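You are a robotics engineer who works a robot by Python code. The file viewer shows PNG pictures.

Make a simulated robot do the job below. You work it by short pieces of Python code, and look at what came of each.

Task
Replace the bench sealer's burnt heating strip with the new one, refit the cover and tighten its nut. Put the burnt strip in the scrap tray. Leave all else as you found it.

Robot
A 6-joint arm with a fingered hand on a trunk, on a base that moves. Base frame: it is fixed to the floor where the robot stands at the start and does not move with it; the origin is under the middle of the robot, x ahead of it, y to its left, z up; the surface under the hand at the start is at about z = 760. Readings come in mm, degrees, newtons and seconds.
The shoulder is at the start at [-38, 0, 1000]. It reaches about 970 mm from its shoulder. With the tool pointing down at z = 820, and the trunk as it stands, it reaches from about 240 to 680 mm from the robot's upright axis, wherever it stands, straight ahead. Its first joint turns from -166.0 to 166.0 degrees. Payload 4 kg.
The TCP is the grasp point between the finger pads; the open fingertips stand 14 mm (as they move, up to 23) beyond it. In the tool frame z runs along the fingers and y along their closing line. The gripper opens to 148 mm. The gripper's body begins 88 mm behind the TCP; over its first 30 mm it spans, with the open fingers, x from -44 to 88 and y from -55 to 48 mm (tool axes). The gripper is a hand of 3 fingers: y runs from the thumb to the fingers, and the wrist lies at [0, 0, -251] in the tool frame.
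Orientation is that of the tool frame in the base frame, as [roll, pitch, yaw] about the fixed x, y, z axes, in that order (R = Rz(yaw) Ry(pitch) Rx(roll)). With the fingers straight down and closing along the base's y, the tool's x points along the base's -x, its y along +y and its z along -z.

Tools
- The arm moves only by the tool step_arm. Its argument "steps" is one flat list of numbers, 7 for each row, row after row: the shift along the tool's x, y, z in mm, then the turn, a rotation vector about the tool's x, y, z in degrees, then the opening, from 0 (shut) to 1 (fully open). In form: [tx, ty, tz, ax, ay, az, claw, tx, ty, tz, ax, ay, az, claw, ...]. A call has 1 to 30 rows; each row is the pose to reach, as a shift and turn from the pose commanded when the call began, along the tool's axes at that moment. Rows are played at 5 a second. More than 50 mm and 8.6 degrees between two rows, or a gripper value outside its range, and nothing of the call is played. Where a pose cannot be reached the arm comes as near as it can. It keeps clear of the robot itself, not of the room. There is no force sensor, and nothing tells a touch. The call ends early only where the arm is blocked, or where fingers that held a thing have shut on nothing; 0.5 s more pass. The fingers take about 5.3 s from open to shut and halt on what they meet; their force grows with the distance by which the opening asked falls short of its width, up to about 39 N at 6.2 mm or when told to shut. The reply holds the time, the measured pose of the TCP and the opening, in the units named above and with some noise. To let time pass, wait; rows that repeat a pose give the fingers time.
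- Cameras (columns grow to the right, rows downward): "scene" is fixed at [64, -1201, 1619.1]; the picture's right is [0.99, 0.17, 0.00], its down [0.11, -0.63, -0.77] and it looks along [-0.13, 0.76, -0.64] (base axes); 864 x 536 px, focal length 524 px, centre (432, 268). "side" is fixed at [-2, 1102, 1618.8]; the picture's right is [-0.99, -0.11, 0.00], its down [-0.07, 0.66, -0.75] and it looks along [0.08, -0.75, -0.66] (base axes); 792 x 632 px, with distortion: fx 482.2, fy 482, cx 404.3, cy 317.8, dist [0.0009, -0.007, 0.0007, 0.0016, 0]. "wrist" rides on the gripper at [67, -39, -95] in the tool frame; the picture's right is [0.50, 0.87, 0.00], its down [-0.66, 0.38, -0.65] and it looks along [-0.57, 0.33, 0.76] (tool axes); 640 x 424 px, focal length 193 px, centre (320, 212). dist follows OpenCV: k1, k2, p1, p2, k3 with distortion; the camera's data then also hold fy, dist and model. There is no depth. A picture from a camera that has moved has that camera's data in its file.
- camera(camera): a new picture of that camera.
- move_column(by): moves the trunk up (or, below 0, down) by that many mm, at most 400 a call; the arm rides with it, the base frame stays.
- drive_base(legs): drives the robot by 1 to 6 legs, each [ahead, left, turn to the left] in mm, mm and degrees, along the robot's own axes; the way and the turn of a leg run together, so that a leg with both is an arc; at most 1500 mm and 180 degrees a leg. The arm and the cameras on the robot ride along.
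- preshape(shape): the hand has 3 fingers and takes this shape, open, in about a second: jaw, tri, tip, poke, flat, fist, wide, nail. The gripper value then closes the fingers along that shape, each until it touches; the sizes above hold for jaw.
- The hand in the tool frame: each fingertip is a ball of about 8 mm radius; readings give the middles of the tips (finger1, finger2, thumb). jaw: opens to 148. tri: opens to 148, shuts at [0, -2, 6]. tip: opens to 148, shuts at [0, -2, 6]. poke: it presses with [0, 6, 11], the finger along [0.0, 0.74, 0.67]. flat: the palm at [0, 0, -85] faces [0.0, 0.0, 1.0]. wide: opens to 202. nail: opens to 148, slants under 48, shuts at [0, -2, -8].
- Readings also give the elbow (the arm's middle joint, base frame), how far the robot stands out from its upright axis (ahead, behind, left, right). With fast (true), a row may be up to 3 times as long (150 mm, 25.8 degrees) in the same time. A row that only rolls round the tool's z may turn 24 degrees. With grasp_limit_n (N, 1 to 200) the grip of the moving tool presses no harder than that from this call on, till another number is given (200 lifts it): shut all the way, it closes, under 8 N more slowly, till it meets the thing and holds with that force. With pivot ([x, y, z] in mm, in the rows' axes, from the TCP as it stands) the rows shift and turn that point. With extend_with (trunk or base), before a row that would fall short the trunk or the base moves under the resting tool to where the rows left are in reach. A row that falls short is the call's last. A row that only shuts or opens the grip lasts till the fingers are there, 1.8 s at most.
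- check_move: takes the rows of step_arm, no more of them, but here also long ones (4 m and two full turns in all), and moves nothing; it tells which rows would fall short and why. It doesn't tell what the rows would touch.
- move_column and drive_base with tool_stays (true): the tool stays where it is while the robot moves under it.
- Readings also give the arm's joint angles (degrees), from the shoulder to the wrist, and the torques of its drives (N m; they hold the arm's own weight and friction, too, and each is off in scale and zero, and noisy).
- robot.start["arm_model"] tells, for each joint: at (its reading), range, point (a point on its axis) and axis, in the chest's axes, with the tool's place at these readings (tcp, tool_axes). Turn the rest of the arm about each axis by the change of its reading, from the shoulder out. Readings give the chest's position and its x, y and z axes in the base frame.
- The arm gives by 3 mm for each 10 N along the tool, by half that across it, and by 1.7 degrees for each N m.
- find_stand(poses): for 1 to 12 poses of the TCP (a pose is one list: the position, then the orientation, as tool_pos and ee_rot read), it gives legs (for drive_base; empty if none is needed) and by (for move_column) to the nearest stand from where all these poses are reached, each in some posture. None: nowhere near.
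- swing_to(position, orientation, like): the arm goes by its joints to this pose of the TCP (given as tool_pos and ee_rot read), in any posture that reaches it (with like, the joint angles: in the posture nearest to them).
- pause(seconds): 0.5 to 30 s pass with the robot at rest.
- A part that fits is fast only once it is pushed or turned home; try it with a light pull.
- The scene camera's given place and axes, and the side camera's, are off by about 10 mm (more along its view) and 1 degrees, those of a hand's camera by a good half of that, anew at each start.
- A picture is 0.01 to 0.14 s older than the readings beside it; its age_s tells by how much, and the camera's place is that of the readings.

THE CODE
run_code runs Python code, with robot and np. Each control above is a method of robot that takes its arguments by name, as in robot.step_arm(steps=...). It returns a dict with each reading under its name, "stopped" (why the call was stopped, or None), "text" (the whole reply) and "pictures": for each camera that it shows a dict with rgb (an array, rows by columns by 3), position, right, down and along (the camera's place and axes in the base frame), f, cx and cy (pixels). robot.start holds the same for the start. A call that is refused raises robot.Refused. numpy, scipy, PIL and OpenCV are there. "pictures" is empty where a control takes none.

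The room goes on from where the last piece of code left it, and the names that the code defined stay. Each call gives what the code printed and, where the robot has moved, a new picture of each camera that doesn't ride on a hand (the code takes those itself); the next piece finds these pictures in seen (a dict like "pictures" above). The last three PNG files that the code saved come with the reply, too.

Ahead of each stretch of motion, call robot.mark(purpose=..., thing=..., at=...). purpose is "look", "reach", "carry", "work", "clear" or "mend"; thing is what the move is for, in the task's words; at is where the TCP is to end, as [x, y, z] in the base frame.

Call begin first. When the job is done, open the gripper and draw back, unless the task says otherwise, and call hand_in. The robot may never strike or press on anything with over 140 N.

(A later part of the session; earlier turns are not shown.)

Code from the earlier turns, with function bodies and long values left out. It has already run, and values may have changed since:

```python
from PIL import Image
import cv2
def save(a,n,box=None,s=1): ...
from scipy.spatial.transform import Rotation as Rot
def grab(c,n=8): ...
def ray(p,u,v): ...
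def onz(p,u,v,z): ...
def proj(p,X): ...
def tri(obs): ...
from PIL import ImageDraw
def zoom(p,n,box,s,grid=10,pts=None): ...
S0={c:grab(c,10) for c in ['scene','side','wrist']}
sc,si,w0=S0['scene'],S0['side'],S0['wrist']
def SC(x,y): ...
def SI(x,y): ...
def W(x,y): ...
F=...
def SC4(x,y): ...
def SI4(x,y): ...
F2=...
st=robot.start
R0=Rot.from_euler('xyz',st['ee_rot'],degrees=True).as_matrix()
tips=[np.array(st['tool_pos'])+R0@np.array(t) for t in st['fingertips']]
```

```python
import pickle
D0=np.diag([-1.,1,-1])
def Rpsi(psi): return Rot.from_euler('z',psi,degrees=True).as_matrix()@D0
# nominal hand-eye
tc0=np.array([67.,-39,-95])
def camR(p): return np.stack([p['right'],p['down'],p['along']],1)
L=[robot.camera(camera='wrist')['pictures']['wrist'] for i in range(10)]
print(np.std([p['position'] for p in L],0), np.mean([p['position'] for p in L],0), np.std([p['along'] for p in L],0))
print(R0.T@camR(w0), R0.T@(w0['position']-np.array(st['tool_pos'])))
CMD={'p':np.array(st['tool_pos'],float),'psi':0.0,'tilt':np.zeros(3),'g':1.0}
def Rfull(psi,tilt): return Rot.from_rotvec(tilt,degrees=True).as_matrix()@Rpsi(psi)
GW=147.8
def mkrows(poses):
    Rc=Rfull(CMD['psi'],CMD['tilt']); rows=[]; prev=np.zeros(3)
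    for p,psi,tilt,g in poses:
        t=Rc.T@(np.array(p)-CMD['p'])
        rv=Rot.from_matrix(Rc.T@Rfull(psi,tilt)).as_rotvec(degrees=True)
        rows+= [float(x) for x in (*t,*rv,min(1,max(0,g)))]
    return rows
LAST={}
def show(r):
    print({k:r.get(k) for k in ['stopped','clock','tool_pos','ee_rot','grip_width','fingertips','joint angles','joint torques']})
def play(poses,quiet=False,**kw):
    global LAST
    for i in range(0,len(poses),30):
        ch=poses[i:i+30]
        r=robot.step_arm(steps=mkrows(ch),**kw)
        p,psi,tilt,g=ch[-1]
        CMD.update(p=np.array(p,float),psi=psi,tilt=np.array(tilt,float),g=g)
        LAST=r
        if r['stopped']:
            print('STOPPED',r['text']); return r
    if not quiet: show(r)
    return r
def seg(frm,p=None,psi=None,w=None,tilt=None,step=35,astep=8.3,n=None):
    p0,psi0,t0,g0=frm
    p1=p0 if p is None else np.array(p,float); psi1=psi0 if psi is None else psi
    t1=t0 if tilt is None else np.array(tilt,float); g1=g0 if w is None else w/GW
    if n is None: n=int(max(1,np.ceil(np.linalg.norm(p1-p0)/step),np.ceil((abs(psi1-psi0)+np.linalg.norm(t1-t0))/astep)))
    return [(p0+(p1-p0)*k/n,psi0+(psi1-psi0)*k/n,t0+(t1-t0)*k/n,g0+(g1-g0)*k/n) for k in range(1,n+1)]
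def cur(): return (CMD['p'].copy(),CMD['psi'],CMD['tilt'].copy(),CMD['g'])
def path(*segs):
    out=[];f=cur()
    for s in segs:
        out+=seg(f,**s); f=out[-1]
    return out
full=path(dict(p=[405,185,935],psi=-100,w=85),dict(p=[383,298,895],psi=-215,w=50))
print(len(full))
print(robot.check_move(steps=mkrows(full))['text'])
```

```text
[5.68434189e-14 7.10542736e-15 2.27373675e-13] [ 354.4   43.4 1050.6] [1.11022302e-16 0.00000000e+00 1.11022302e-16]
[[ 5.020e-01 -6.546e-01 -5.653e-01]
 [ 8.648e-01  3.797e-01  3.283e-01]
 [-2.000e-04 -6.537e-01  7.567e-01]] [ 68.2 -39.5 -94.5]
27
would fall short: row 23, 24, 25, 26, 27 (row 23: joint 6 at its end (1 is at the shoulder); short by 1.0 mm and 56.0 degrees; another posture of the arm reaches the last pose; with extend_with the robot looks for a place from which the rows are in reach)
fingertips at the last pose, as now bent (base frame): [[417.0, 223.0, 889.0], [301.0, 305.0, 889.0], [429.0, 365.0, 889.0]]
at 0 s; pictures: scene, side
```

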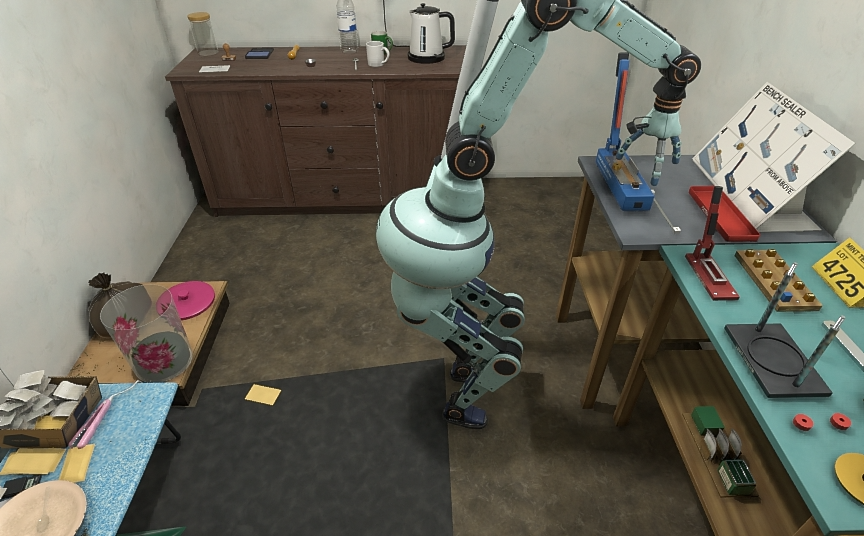

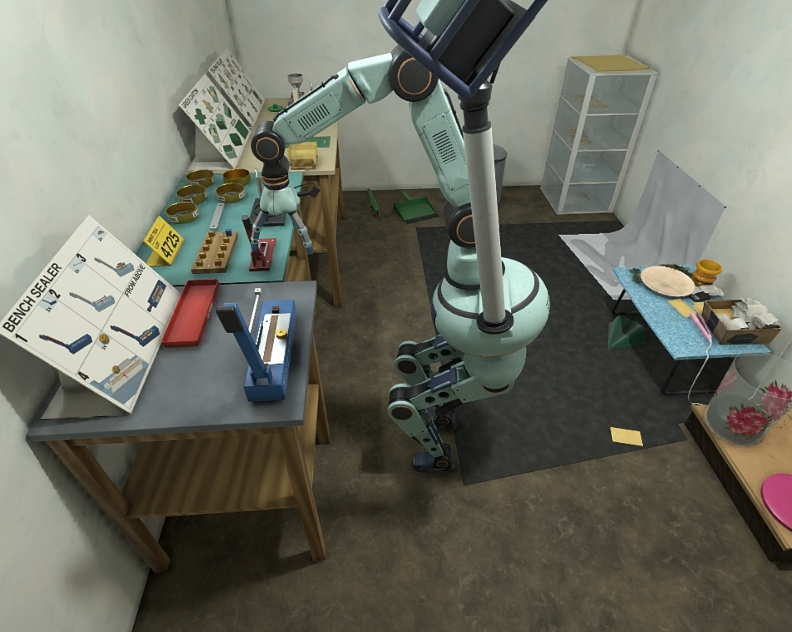

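```python
def mkrows(poses):
    Rc=Rfull(CMD['psi'],CMD['tilt']); rows=[]; prev=np.zeros(3)
    for p,psi,tilt,g in poses:
        t=Rc.T@(np.array(p)-CMD['p'])
        rv=Rot.from_matrix(Rc.T@Rfull(psi,tilt)).as_rotvec(degrees=True)
        a=np.linalg.norm(rv)
        if a>1e-6:
            alt=rv*(a-360)/a
            if np.linalg.norm(alt-prev)<np.linalg.norm(rv-prev): rv=alt
        prev=rv
        rows+= [float(x) for x in (*t,*rv,min(1,max(0,g)))]
    return rows
full=path(dict(p=[405,185,935],psi=-100,w=85),dict(p=[383,298,895],psi=-215,w=50))
t=robot.check_move(steps=mkrows(full))['text'];print(t)
V={}
def snap(name,n=6,fixed=True):
    d={'cmd':cur(),'r':{k:v for k,v in LAST.items() if k not in('pictures','text')},'wrist':grab('wrist',n)}
    if fixed:
        d['scene']=grab('scene',4); d['side']=grab('side',4)
    V[name]=d; return d
V['v0']={'cmd':cur(),'r':{k:v for k,v in st.items() if k not in('pictures','text')},**S0}
print(np.std([p['rgb'].astype(float) for p in L],0).mean())
if 'fall short' not in t or 'no row' in t:
    robot.mark(purpose='reach',thing='nut',at=[383,298,895])
    play(full[:13]); snap('v1')
    play(full[13:20]); snap('v2')
    zoom(V['v1']['wrist'],'w1.png',(0,0,640,424),2,50)
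    zoom(V['v2']['wrist'],'w2.png',(0,0,640,424),2,50)
```

```text
every row is in reach
fingertips at the last pose, as now bent (base frame): [[417.0, 223.0, 889.0], [301.0, 305.0, 889.0], [429.0, 365.0, 889.0]]
4.884475012106221
{'stopped': None, 'clock': 3.1, 'tool_pos': [405.0, 186.3, 934.8], 'ee_rot': [-179.7, 0.1, 80.2], 'grip_width': 84.2, 'fingertips': [[43.3, 25.1, 5.7], [-43.3, 24.2, 6.1], [0.6, -50.7, 6.7]], 'joint angles': [-25.1, 10.5, 0.0, 101.2, -5.7, 58.4, 37.5], 'joint torques': [-0.4, -18.11, -0.47, -9.2, 0.17, -0.22, -0.07]}
{'stopped': None, 'clock': 5.0, 'tool_pos': [394.2, 239.4, 914.7], 'ee_rot': [179.8, 0.2, 22.3], 'grip_width': 66.9, 'fingertips': [[35.9, 20.8, 6.3], [-36.3, 20.7, 6.9], [0.1, -41.6, 5.8]], 'joint angles': [-31.6, 14.2, 0.0, 100.2, -7.2, 56.4, 102.8], 'joint torques': [-1.23, -19.34, -0.16, -9.72, 0.11, -0.05, 0.02]}
at 5 s; pictures: scene, side, w1.png, w2.png
```

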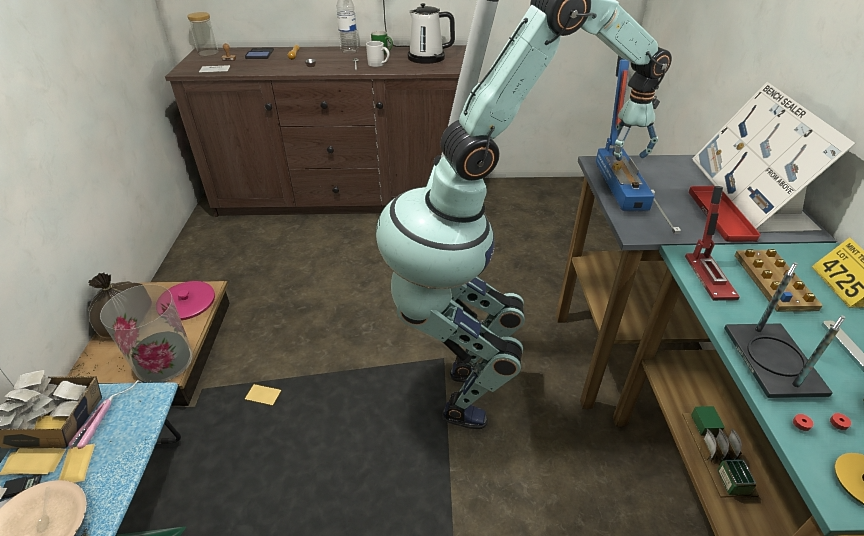

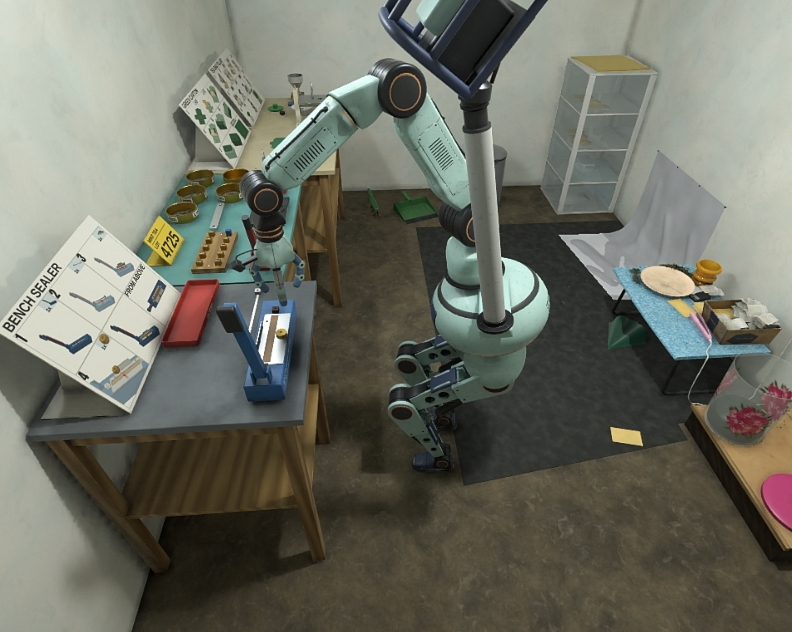

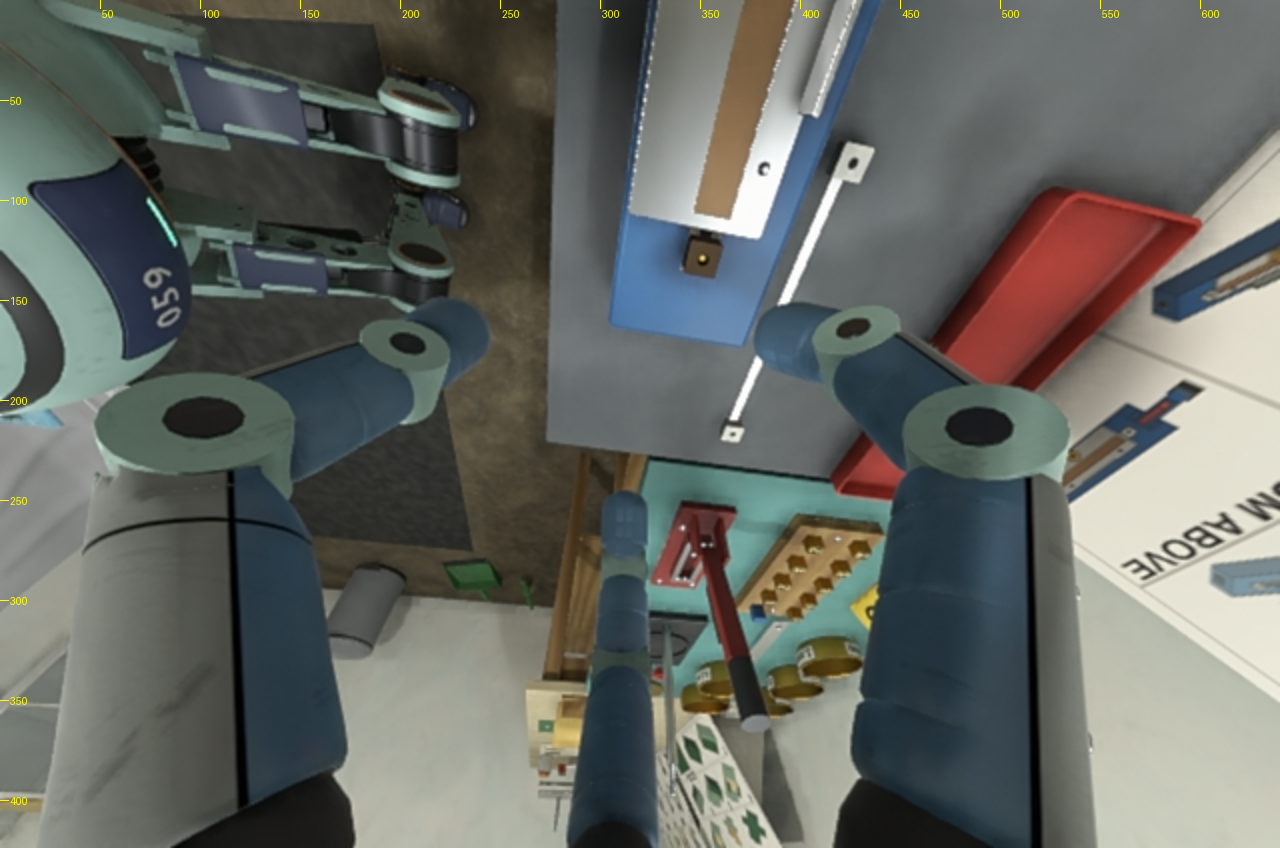

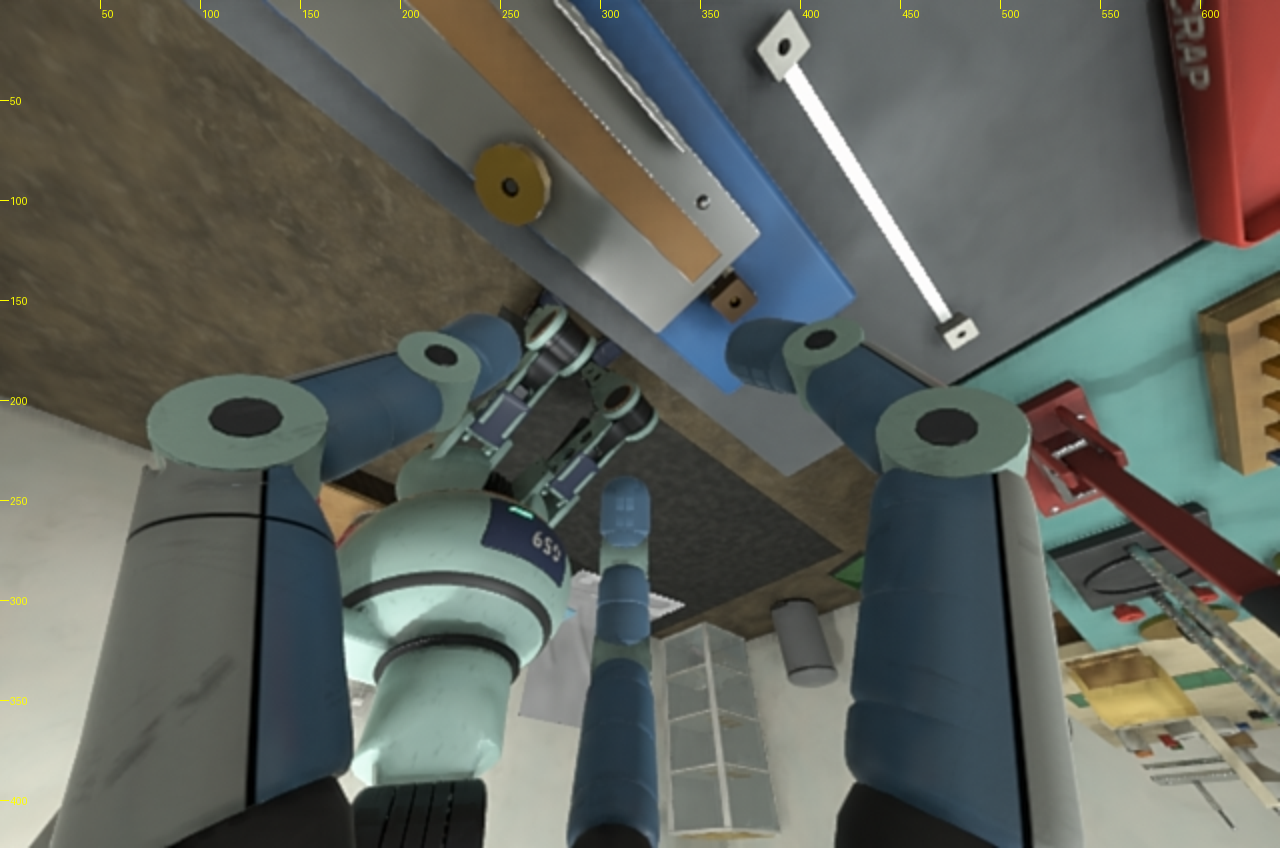

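```python
play(full[20:]); snap('v3')
zoom(V['v3']['wrist'],'w3.png',(0,0,640,424),2,50)
zoom(V['v1']['wrist'],'w1.png',(260,30,460,240),5,10)
zoom(V['v2']['wrist'],'w2.png',(220,0,500,245),5,10)
```

```text
{'stopped': None, 'clock': 6.9, 'tool_pos': [382.4, 297.8, 894.3], 'ee_rot': [180.0, -0.2, -34.9], 'grip_width': 48.8, 'fingertips': [[28.2, 16.3, 5.8], [-27.9, 15.3, 6.1], [-0.4, -33.1, 6.4]], 'joint angles': [-37.8, 18.9, 0.0, 97.1, -8.5, 55.3, 167.0], 'joint torques': [-1.25, -21.28, 0.12, -9.14, -0.02, -0.1, -0.07]}
at 7 s; pictures: scene, side, w3.png, w1.png, w2.png
```

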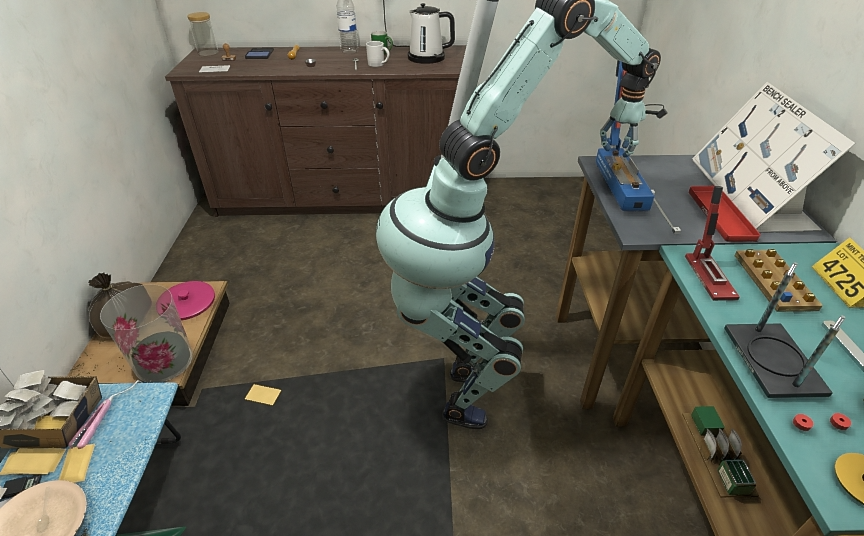

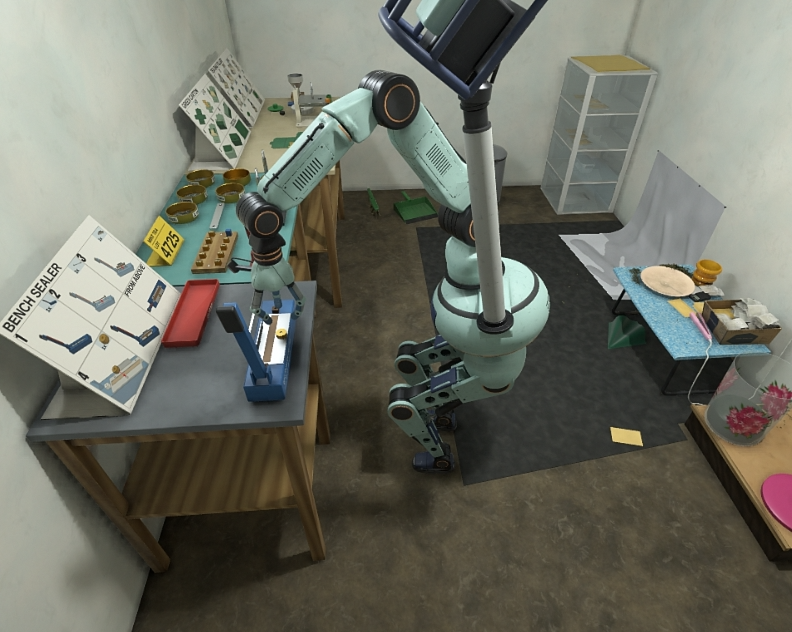

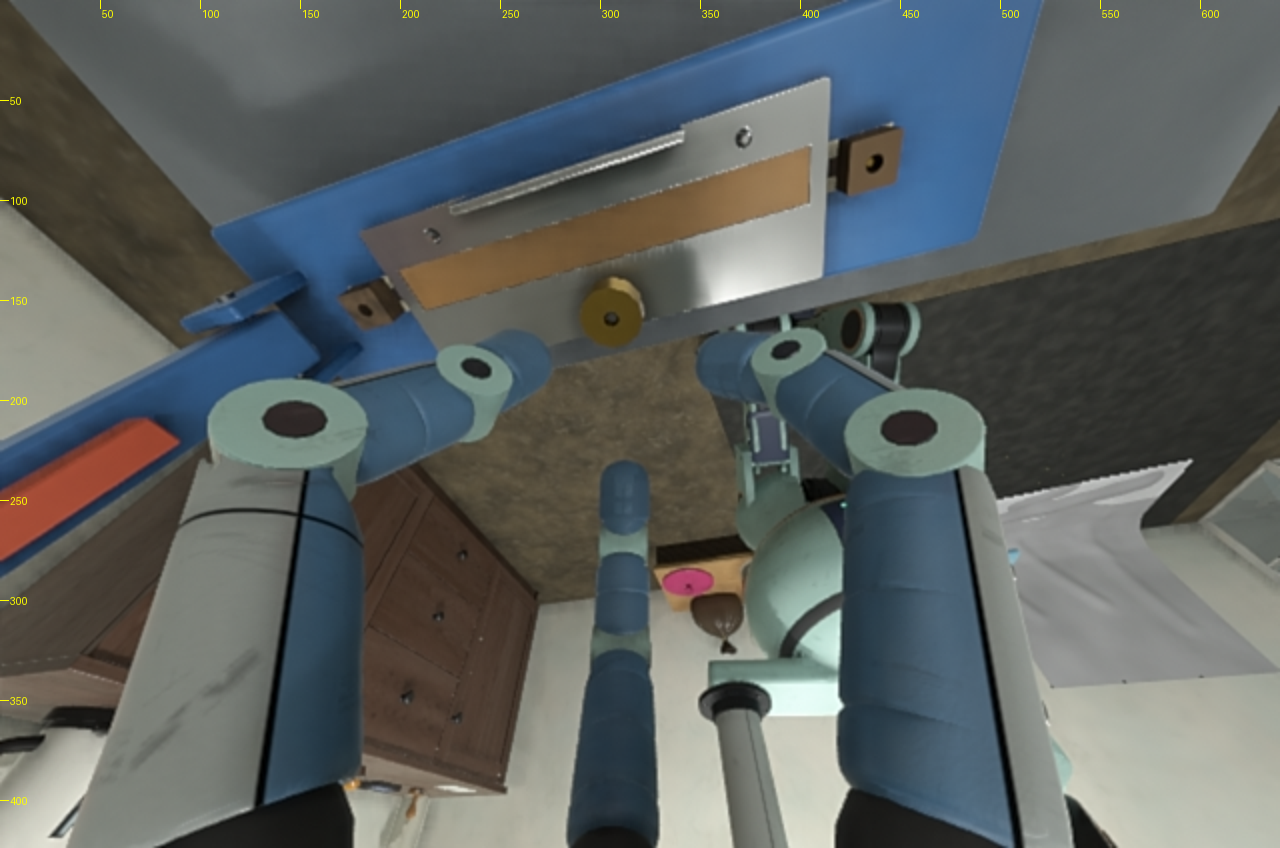

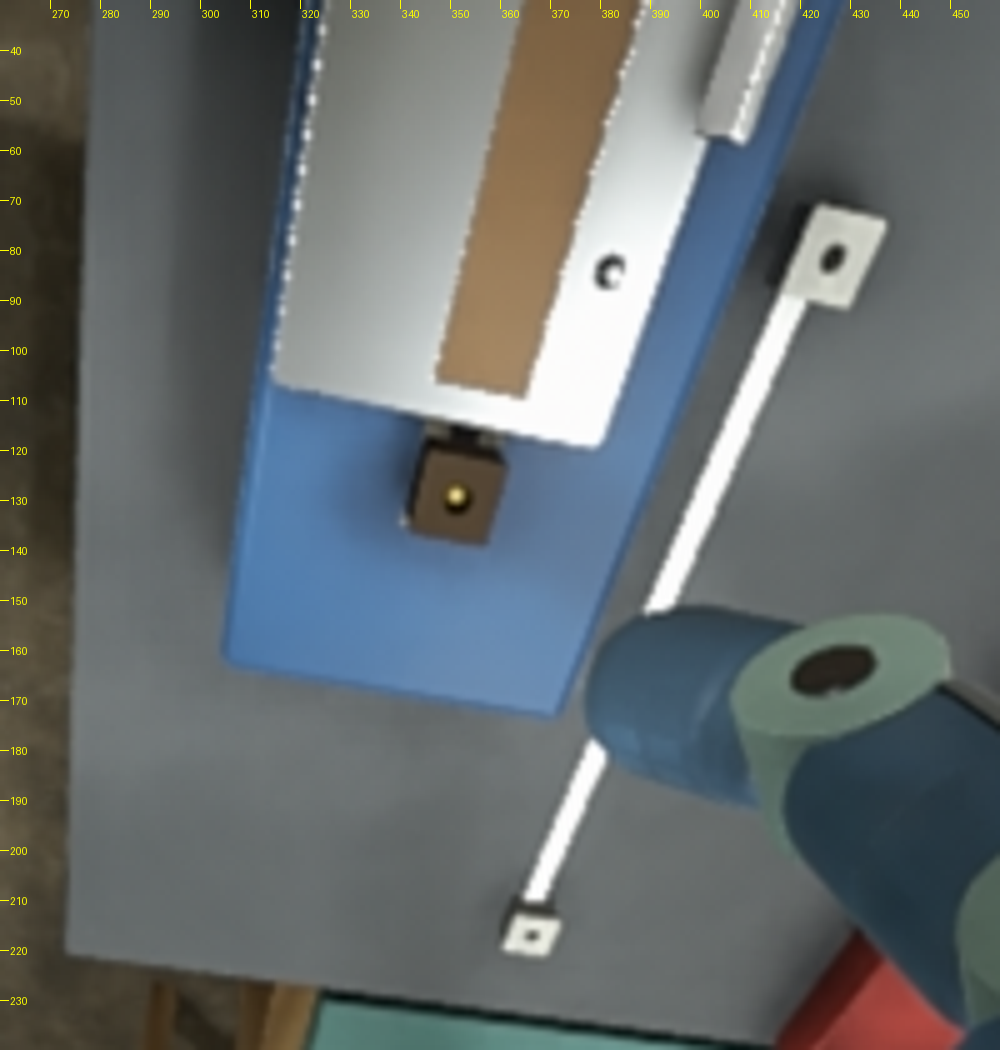

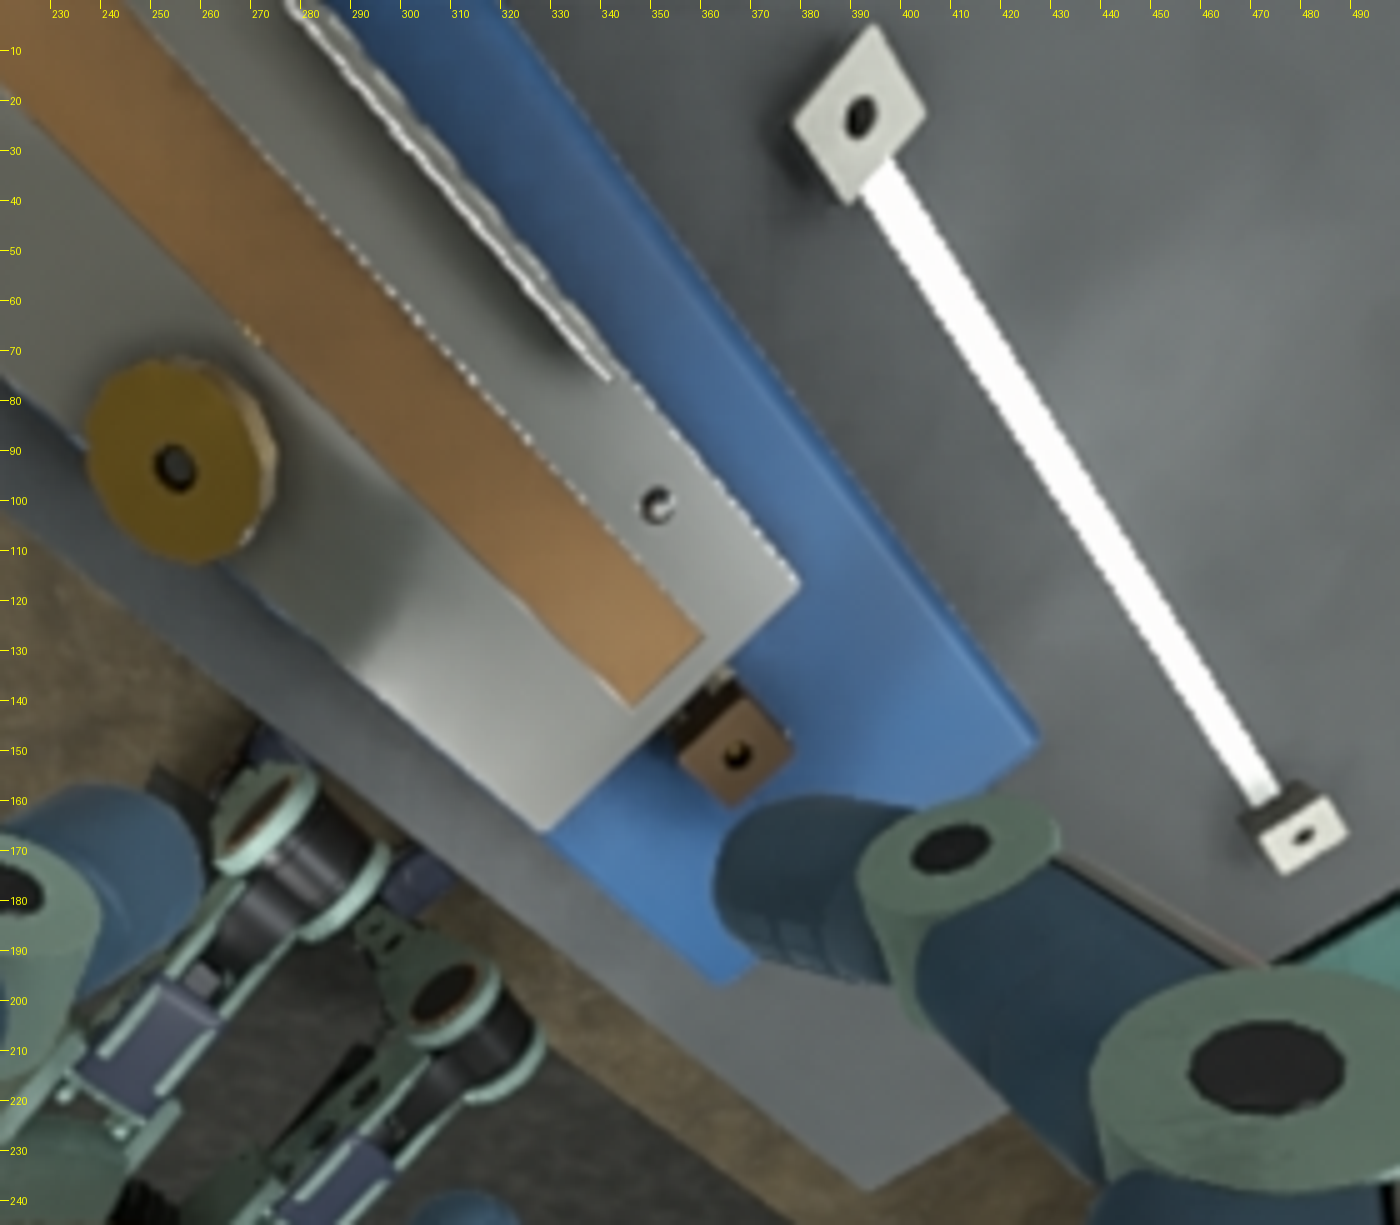

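```python
zoom(V['v3']['wrist'],'w1.png',(90,70,340,200),6,10)
zoom(V['v3']['wrist'],'w2.png',(270,20,520,200),6,10)
zoom(V['v3']['wrist'],'w3.png',(200,130,430,290),6,10)
```

```text
at 7 s; pictures: w1.png, w2.png, w3.png
```

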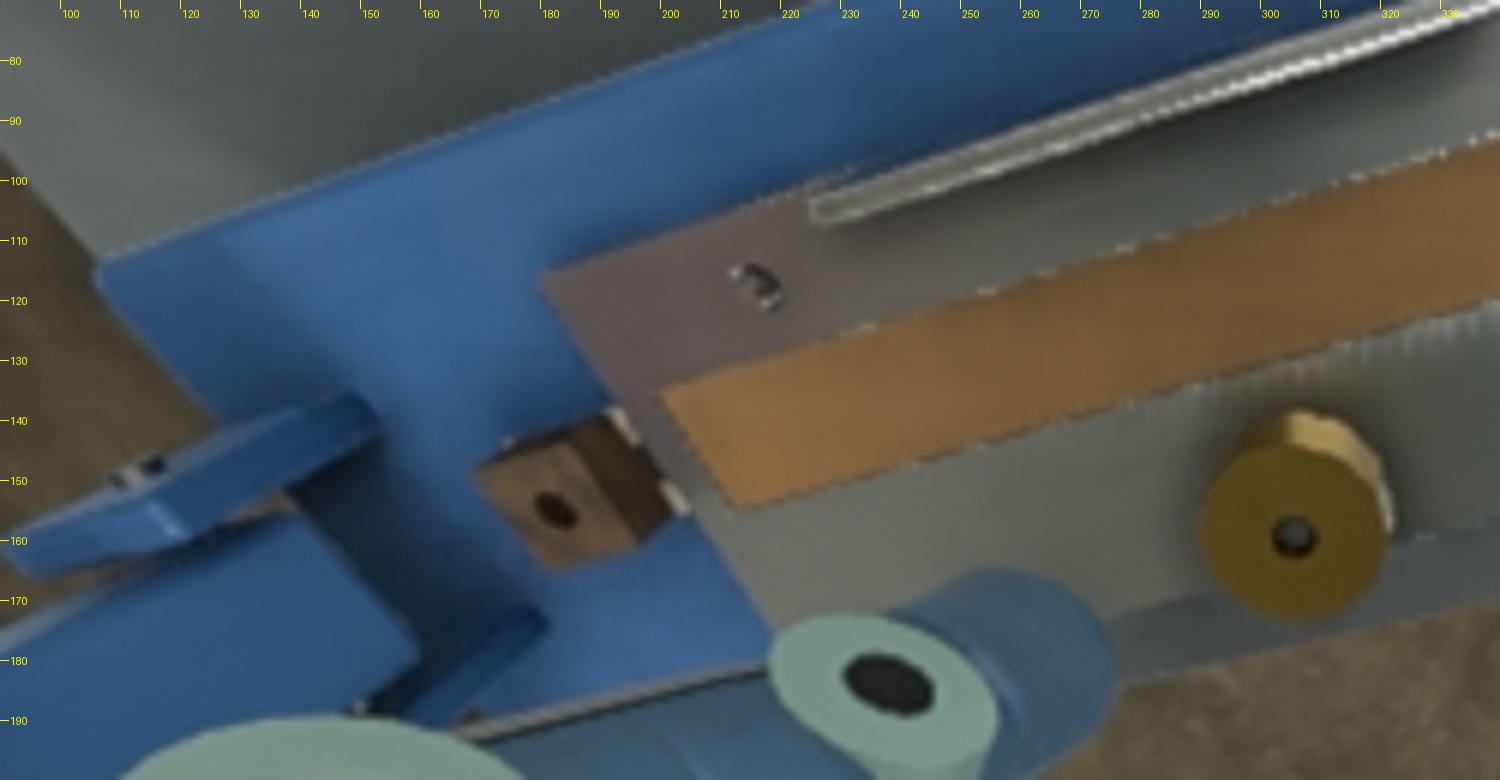

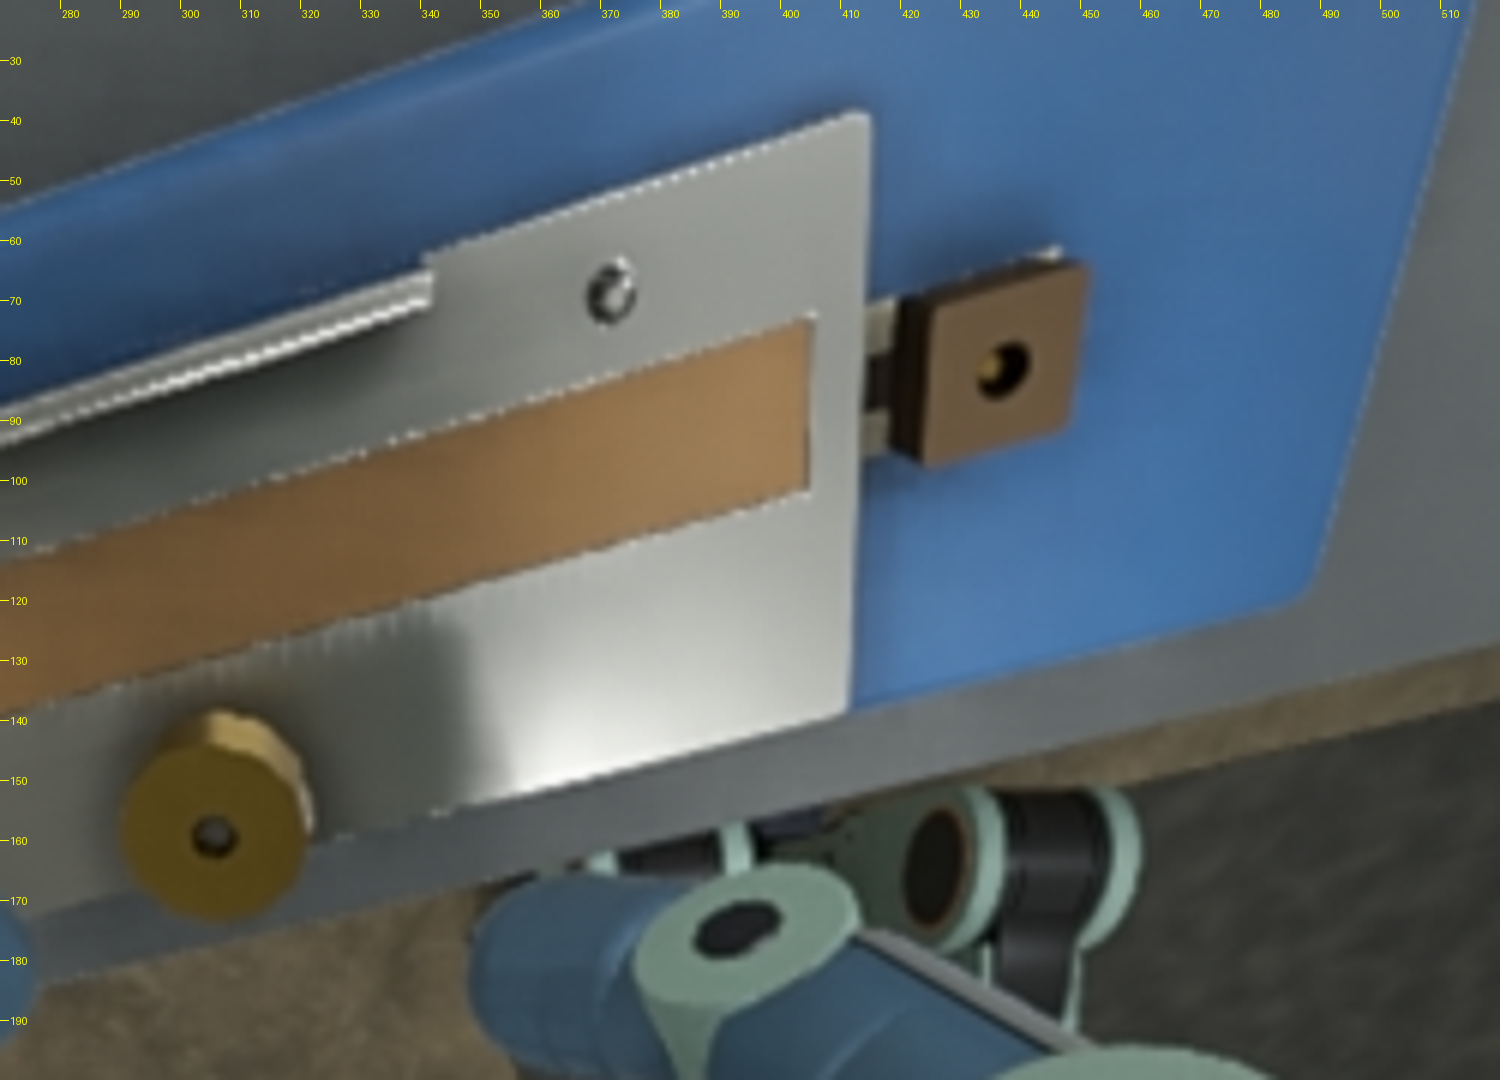

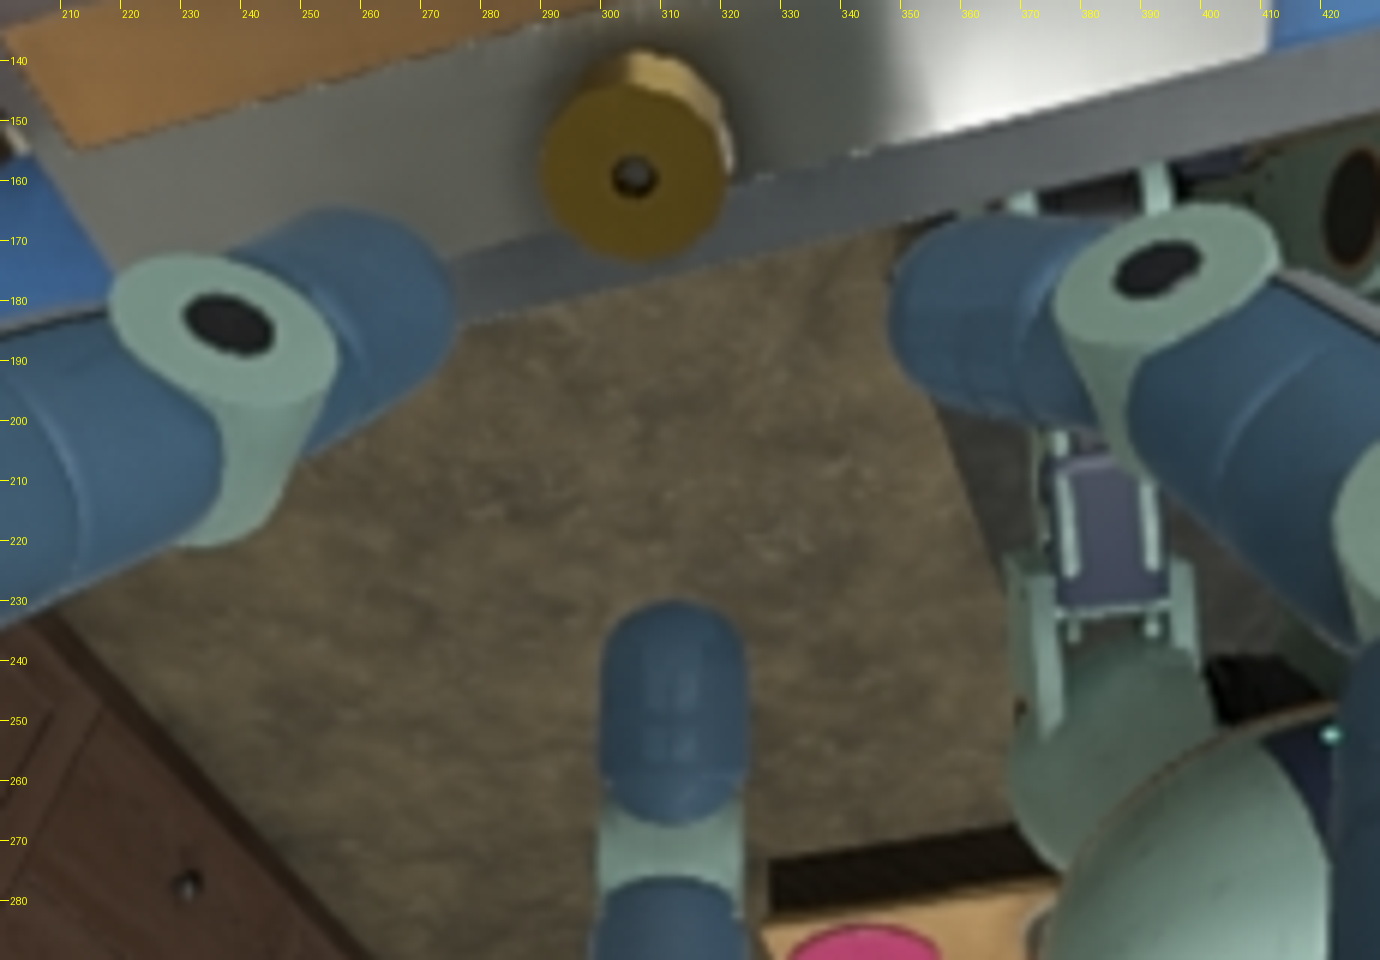

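```python
from scipy.optimize import least_squares
# nominal hand-eye from given camera data
def readpose(d):
    r=d['r']; return np.array(r['tool_pos'],float),Rot.from_euler('xyz',r['ee_rot'],degrees=True).as_matrix()
for k,d in V.items():
    p,R=readpose(d); print(k,(R.T@(d['wrist']['position']-p)).round(2),Rot.from_matrix(R.T@camR(d['wrist'])).as_rotvec(degrees=True).round(2),(p-d['cmd'][0]).round(2), d['r']['robot x, y, heading'],d['r']['chest position'])
    p=d['cmd'][0];R=Rfull(d['cmd'][1],d['cmd'][2]); print('   cmd',(R.T@(d['wrist']['position']-p)).round(2),Rot.from_matrix(R.T@camR(d['wrist'])).as_rotvec(degrees=True).round(2))
```

```text
v0 [ 68.2 -39.5 -94.5] [-36.99 -21.28  57.23] [0. 0. 0.] [-0.8, -1.6, -0.0] [-68.0, -0.5, 1005.9]
   cmd [ 68.2 -39.5 -94.5] [-36.99 -21.28  57.23]
v1 [ 67.17 -37.8  -94.92] [-37.08 -21.37  57.4 ] [ 0.   1.3 -0.2] [-0.8, -1.6, -0.0] [-68.1, -0.5, 1005.9]
   cmd [ 68.48 -37.77 -94.8 ] [-36.88 -21.54  57.11]
v2 [ 66.86 -38.58 -94.47] [-36.97 -21.35  57.24] [ 0.2 -2.1 -0.3] [-0.8, -1.6, -0.0] [-68.1, -0.5, 1005.9]
   cmd [ 66.71 -36.66 -93.8 ] [-37.23 -21.5   57.42]
v3 [ 67.06 -37.89 -95.77] [-37.01 -21.58  57.32] [-0.6 -0.2 -0.7] [-0.8, -1.6, -0.0] [-68.0, -0.5, 1005.9]
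   cmd [ 66.28 -37.5  -95.3 ] [-36.92 -21.37  57.28]
at 7 s; pictures: none, as the robot has not moved
```

```python
tc0=np.array([67.1,-38.7,-95.0]); Rc0=Rot.from_rotvec([-37.02,-21.38,57.3],degrees=True).as_matrix(); print(Rc0.round(4))
def toolpose(d):
    Rw=Rot.from_matrix(camR(d['wrist'])).as_matrix()
    R=Rw@Rc0.T; return d['wrist']['position']-R@tc0,R
OBS=[]  # (view or 'scene'/'side', name,u,v)
def add(view,box,s,**pts):
    for k,(x,y) in pts.items(): OBS.append((view,k,box[0]+x/s,box[1]+y/s))
add('scene',(585,130),9,newA=(826,890),oldA=(459,480),nut=(290,310),bnm=(368,600),bnp=(620,594),bfm=(121,172),cnm=(322,484),cnp=(514,481),tabn=(484,360),tabf=(408,250))
add('scene',(570,40),4,tabc=(210,820),tfar=(33,467),card1=(787,166),card2=(1139,411),card3=(490,474))
add('side',(210,275),8,newA=(381,120),oldA=(523,267),nut=(568,456),bnm=(671,203),bnp=(422,208),bfm=(575,880),bfp=(270,887),cnm=(645,306),cnp=(440,314),tabn=(413,370),tabf=(368,556),tabc=(848,46),tnm=(549,323),tnp=(490,325),tfm=(481,693),tfp=(421,694),cfm=(588,707))
add('side',(0,200),4,tfar=(1216,878),card2=(357,60),card3=(522,853))
add('v0',(255,120),6,newA=(131,382),newB=(766,569),oldA=(831,438),bnm=(728,187),bnp=(556,474),cnm=(972,290),cnp=(808,512),tabn=(995,607),tnm=(909,408),tnp=(869,468))
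add('v0',(0,0),2,tabc=(530,97))
add('v1',(260,30),5,newA=(532,936),newB=(833,258),oldA=(457,499),bnm=(226,661),bnp=(555,713),cnm=(273,381),cnp=(600,448),tnm=(435,381),tnp=(526,399),tabc=(66,953),tabn=(739,141))
add('v2',(220,0),5,newA=(1303,836),newB=(860,117),oldA=(737,756),bnm=(722,983),bnp=(1036,742),cnm=(543,833),cnp=(801,582),tnm=(633,708),tnp=(704,635),tabc=(866,1191),nut=(175,468),tabn=(612,376))
add('v3',(90,70),6,oldB=(556,511),nut=(1295,537),cfp=(537,279),tfp=(661,392),tfm=(737,513),bfp=(97,272),tabf=(815,214))
add('v3',(270,20),6,oldA=(1003,370),cnp=(871,108),cnm=(848,709),tnp=(812,317),tnm=(808,489),bnm=(1308,592),tabn=(431,288))
add('v3',(0,0),2,tabc=(1213,214))
OBS[:]=[o for o in OBS if o[1] not in('card1','cfm')]
SIG={'bnm':1.2,'bnp':1.2,'bfm':1.2,'bfp':1.2,'tabc':1.0,'tfar':1,'card2':1,'card3':1,'tabn':1,'tabf':1}
CAL={'he':np.zeros(6),'scene':np.zeros(6),'side':np.zeros(6)}; DV={}; PT={}
def mkcam(base,pos,R):
    q={k:base[k] for k in base if k not in('position','right','down','along')}
    q.update(position=pos,right=R[:,0],down=R[:,1],along=R[:,2]); return q
def rv(x): return Rot.from_rotvec(x,degrees=True).as_matrix()
def tpose(view,dv=None):
    p,R=toolpose(V[view]); dv=DV.get(view,np.zeros(6)) if dv is None else dv
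    return p+dv[:3],rv(dv[3:])@R
def wcam(view,he=None,dv=None):
    he=CAL['he'] if he is None else he
    p,R=tpose(view,dv)
    return mkcam(V[view]['wrist'],p+R@(tc0+he[:3]),R@Rc0@rv(he[3:]))
def fcam(name,c=None,img=None):
    c=CAL[name] if c is None else c
    b=S0[name] if img is None else img
    return mkcam(b,S0[name]['position']+c[:3],Rot.from_matrix(camR(S0[name])).as_matrix()@rv(c[3:]))
EXTRA=[]
def bundle(sp=0.3,sr=0.1,verbose=True):
    views=sorted({o[0] for o in OBS}-{'scene','side'})
    names=sorted({o[1] for o in OBS if sum(q[1]==o[1] for q in OBS)>1 or o[1] in PT})
    def cam0(v): return fcam(v) if v in('scene','side') else wcam(v)
    X0=[PT[n] if n in PT else tri([(cam0(o[0]),o[2],o[3]) for o in OBS if o[1]==n])[0] for n in names]
    x0=np.concatenate([CAL['he'],CAL['scene'],CAL['side']]+[DV.get(v,np.zeros(6)) for v in views]+X0)
    grp={}
    for o in OBS:
        if o[1] in names: grp.setdefault(o[0],[]).append(o)
    G={v:(np.array([names.index(o[1]) for o in g]),np.array([o[2:] for o in g]),np.array([SIG.get(o[1],0.4) for o in g])) for v,g in grp.items()}
    nv=len(views)
    def res(x,rep=False):
        X=x[18+6*nv:].reshape(-1,3); out=[x[:3]/5,x[3:6]/0.6,x[6:9]/10,x[9:12]/1,x[12:15]/10,x[15:18]/1]
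        for v,(idx,uv,sg) in G.items():
            if v=='scene': c=fcam(v,x[6:12])
            elif v=='side': c=fcam(v,x[12:18])
            else:
                i=views.index(v); dv=x[18+6*i:24+6*i]; c=wcam(v,x[:6],dv); out+=[dv[:3]/sp,dv[3:]/sr]
            e=proj(c,X[idx])-uv
            if rep: print(v,'rms',np.sqrt((e**2).mean()).round(2),[(names[j],ee.round(1).tolist()) for j,ee,s in zip(idx,e,sg) if np.abs(ee).max()>2*s], '' if v in('scene','side') else dv.round(2))
            out.append((e/sg[:,None]).ravel())
        Pd=dict(zip(names,X))
        for f in EXTRA: out.append(np.atleast_1d(f(Pd,x[:6])))
        return np.concatenate(out)
    s=least_squares(res,x0,loss='soft_l1',f_scale=2)
    x=s.x; C=np.sqrt(np.diag(np.linalg.pinv(s.jac.T@s.jac)))
    CAL.update(he=x[:6],scene=x[6:12],side=x[12:18])
    for i,v in enumerate(views): DV[v]=x[18+6*i:24+6*i]
    for n,X,c in zip(names,x[18+6*nv:].reshape(-1,3),C[18+6*nv:].reshape(-1,3)):
        PT[n]=X
        if verbose: print(n,X.round(1),c.round(1))
    print('he',x[:6].round(2),C[:6].round(2),'cost',s.cost); print(x[6:18].round(2))
    res(x,True)
bundle()
for k in V:
    p,R=tpose(k,np.zeros(6)); print(k,(p-V[k]['cmd'][0]).round(2),Rot.from_matrix(R@Rpsi(V[k]['cmd'][1]).T).as_rotvec(degrees=True).round(2))
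def tipsw(view):
    p,R=tpose(view); return [p+R@np.array(t) for t in V[view]['r']['fingertips']]
def sph(c,X,r):
    d=X-c['position'];d/=np.linalg.norm(d);a=np.cross(d,[0.3,0.2,1]);a/=np.linalg.norm(a);b=np.cross(d,a)
    return [proj(c,X+r*(a*np.cos(t)+b*np.sin(t))) for t in np.linspace(0,2*np.pi,16,endpoint=False)]
c=wcam('v3')
zoom(c,'w3.png',(200,130,430,290),6,10,sum([sph(c,X,8) for X in tipsw('v3')],[]))
c=wcam('v0')
zoom(c,'w0.png',(100,90,520,320),3,10,sum([sph(c,X,8) for X in tipsw('v0')],[]))
```

```text
[[ 5.005e-01 -6.543e-01 -5.669e-01]
 [ 8.657e-01  3.785e-01  3.274e-01]
 [ 3.000e-04 -6.546e-01  7.559e-01]]
bfm [347.6 446.3 818.6] [2.6 3.6 6.1]
bfp [428.1 460.6 822.6] [1.2 2.4 5.3]
bnm [402.7 156.1 821.5] [0.7 0.9 5. ]
bnp [481.5 170.8 820.5] [0.9 1.1 5.1]
card2 [ 894.3  136.7 1035.3] [3.4 4.6 5.9]
card3 [673.5 522.2 773.4] [3.1 3.6 6.7]
cnm [392.8 215.7 825.4] [0.4 0.4 4.9]
cnp [456.5 228.  826. ] [0.3 0.4 4.9]
newA [538.1  74.3 779.1] [0.8 0.8 5.1]
newB [500.2 271.5 778.7] [0.7 0.5 5.2]
nut [388.2 304.6 842.1] [0.7 0.5 4.9]
oldA [433.2 210.8 833.9] [0.3 0.4 4.9]
tabc [387.5  -4.5 766.2] [0.9 1.3 5.2]
tabf [431.6 353.4 843.8] [0.9 1.3 5.3]
tabn [446.1 275.2 843.7] [0.5 0.5 5. ]
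tfar [294.  491.5 762.8] [2.5 3.2 6.2]
tfm [391.  387.9 827. ] [0.9 1.  5. ]
tfp [408.7 390.6 827.1] [0.8 1.1 5. ]
tnm [421.2 226.9 825.4] [0.3 0.3 4.9]
tnp [438.7 230.5 826.1] [0.3 0.3 4.9]
he [ 0.44  3.13  1.17  0.02  0.46 -0.44] [0.67 0.73 4.71 0.21 0.17 0.21] cost 12.559566854716493
[ 7.100e-01 -3.070e+00  1.800e-01 -1.000e-02  2.400e-01  2.100e-01
  7.140e+00  1.009e+01  3.980e+00  9.000e-02  8.000e-02  3.200e-01]
scene rms 0.27 [] 
side rms 0.26 [] 
v0 rms 0.26 [] [ 0.05  0.08  0.1   0.04 -0.01 -0.01]
v1 rms 0.23 [] [-0.09 -0.01  0.04 -0.    0.02 -0.  ]
v2 rms 0.17 [] [-0.02  0.   -0.07  0.01 -0.   -0.01]
v3 rms 0.18 [] [ 0.06 -0.08 -0.08  0.01 -0.01  0.03]
v0 [-1.29 -0.7  -0.6 ] [-0.01  0.08  0.1 ]
v1 [ 0.91  1.15 -0.23] [-0.06  0.24  0.11]
v2 [ 0.11 -2.26 -0.9 ] [-0.2   0.1  -0.13]
v3 [-1.21 -0.47  0.18] [ 0.04 -0.09  0.02]
at 7 s; pictures: w3.png, w0.png
```

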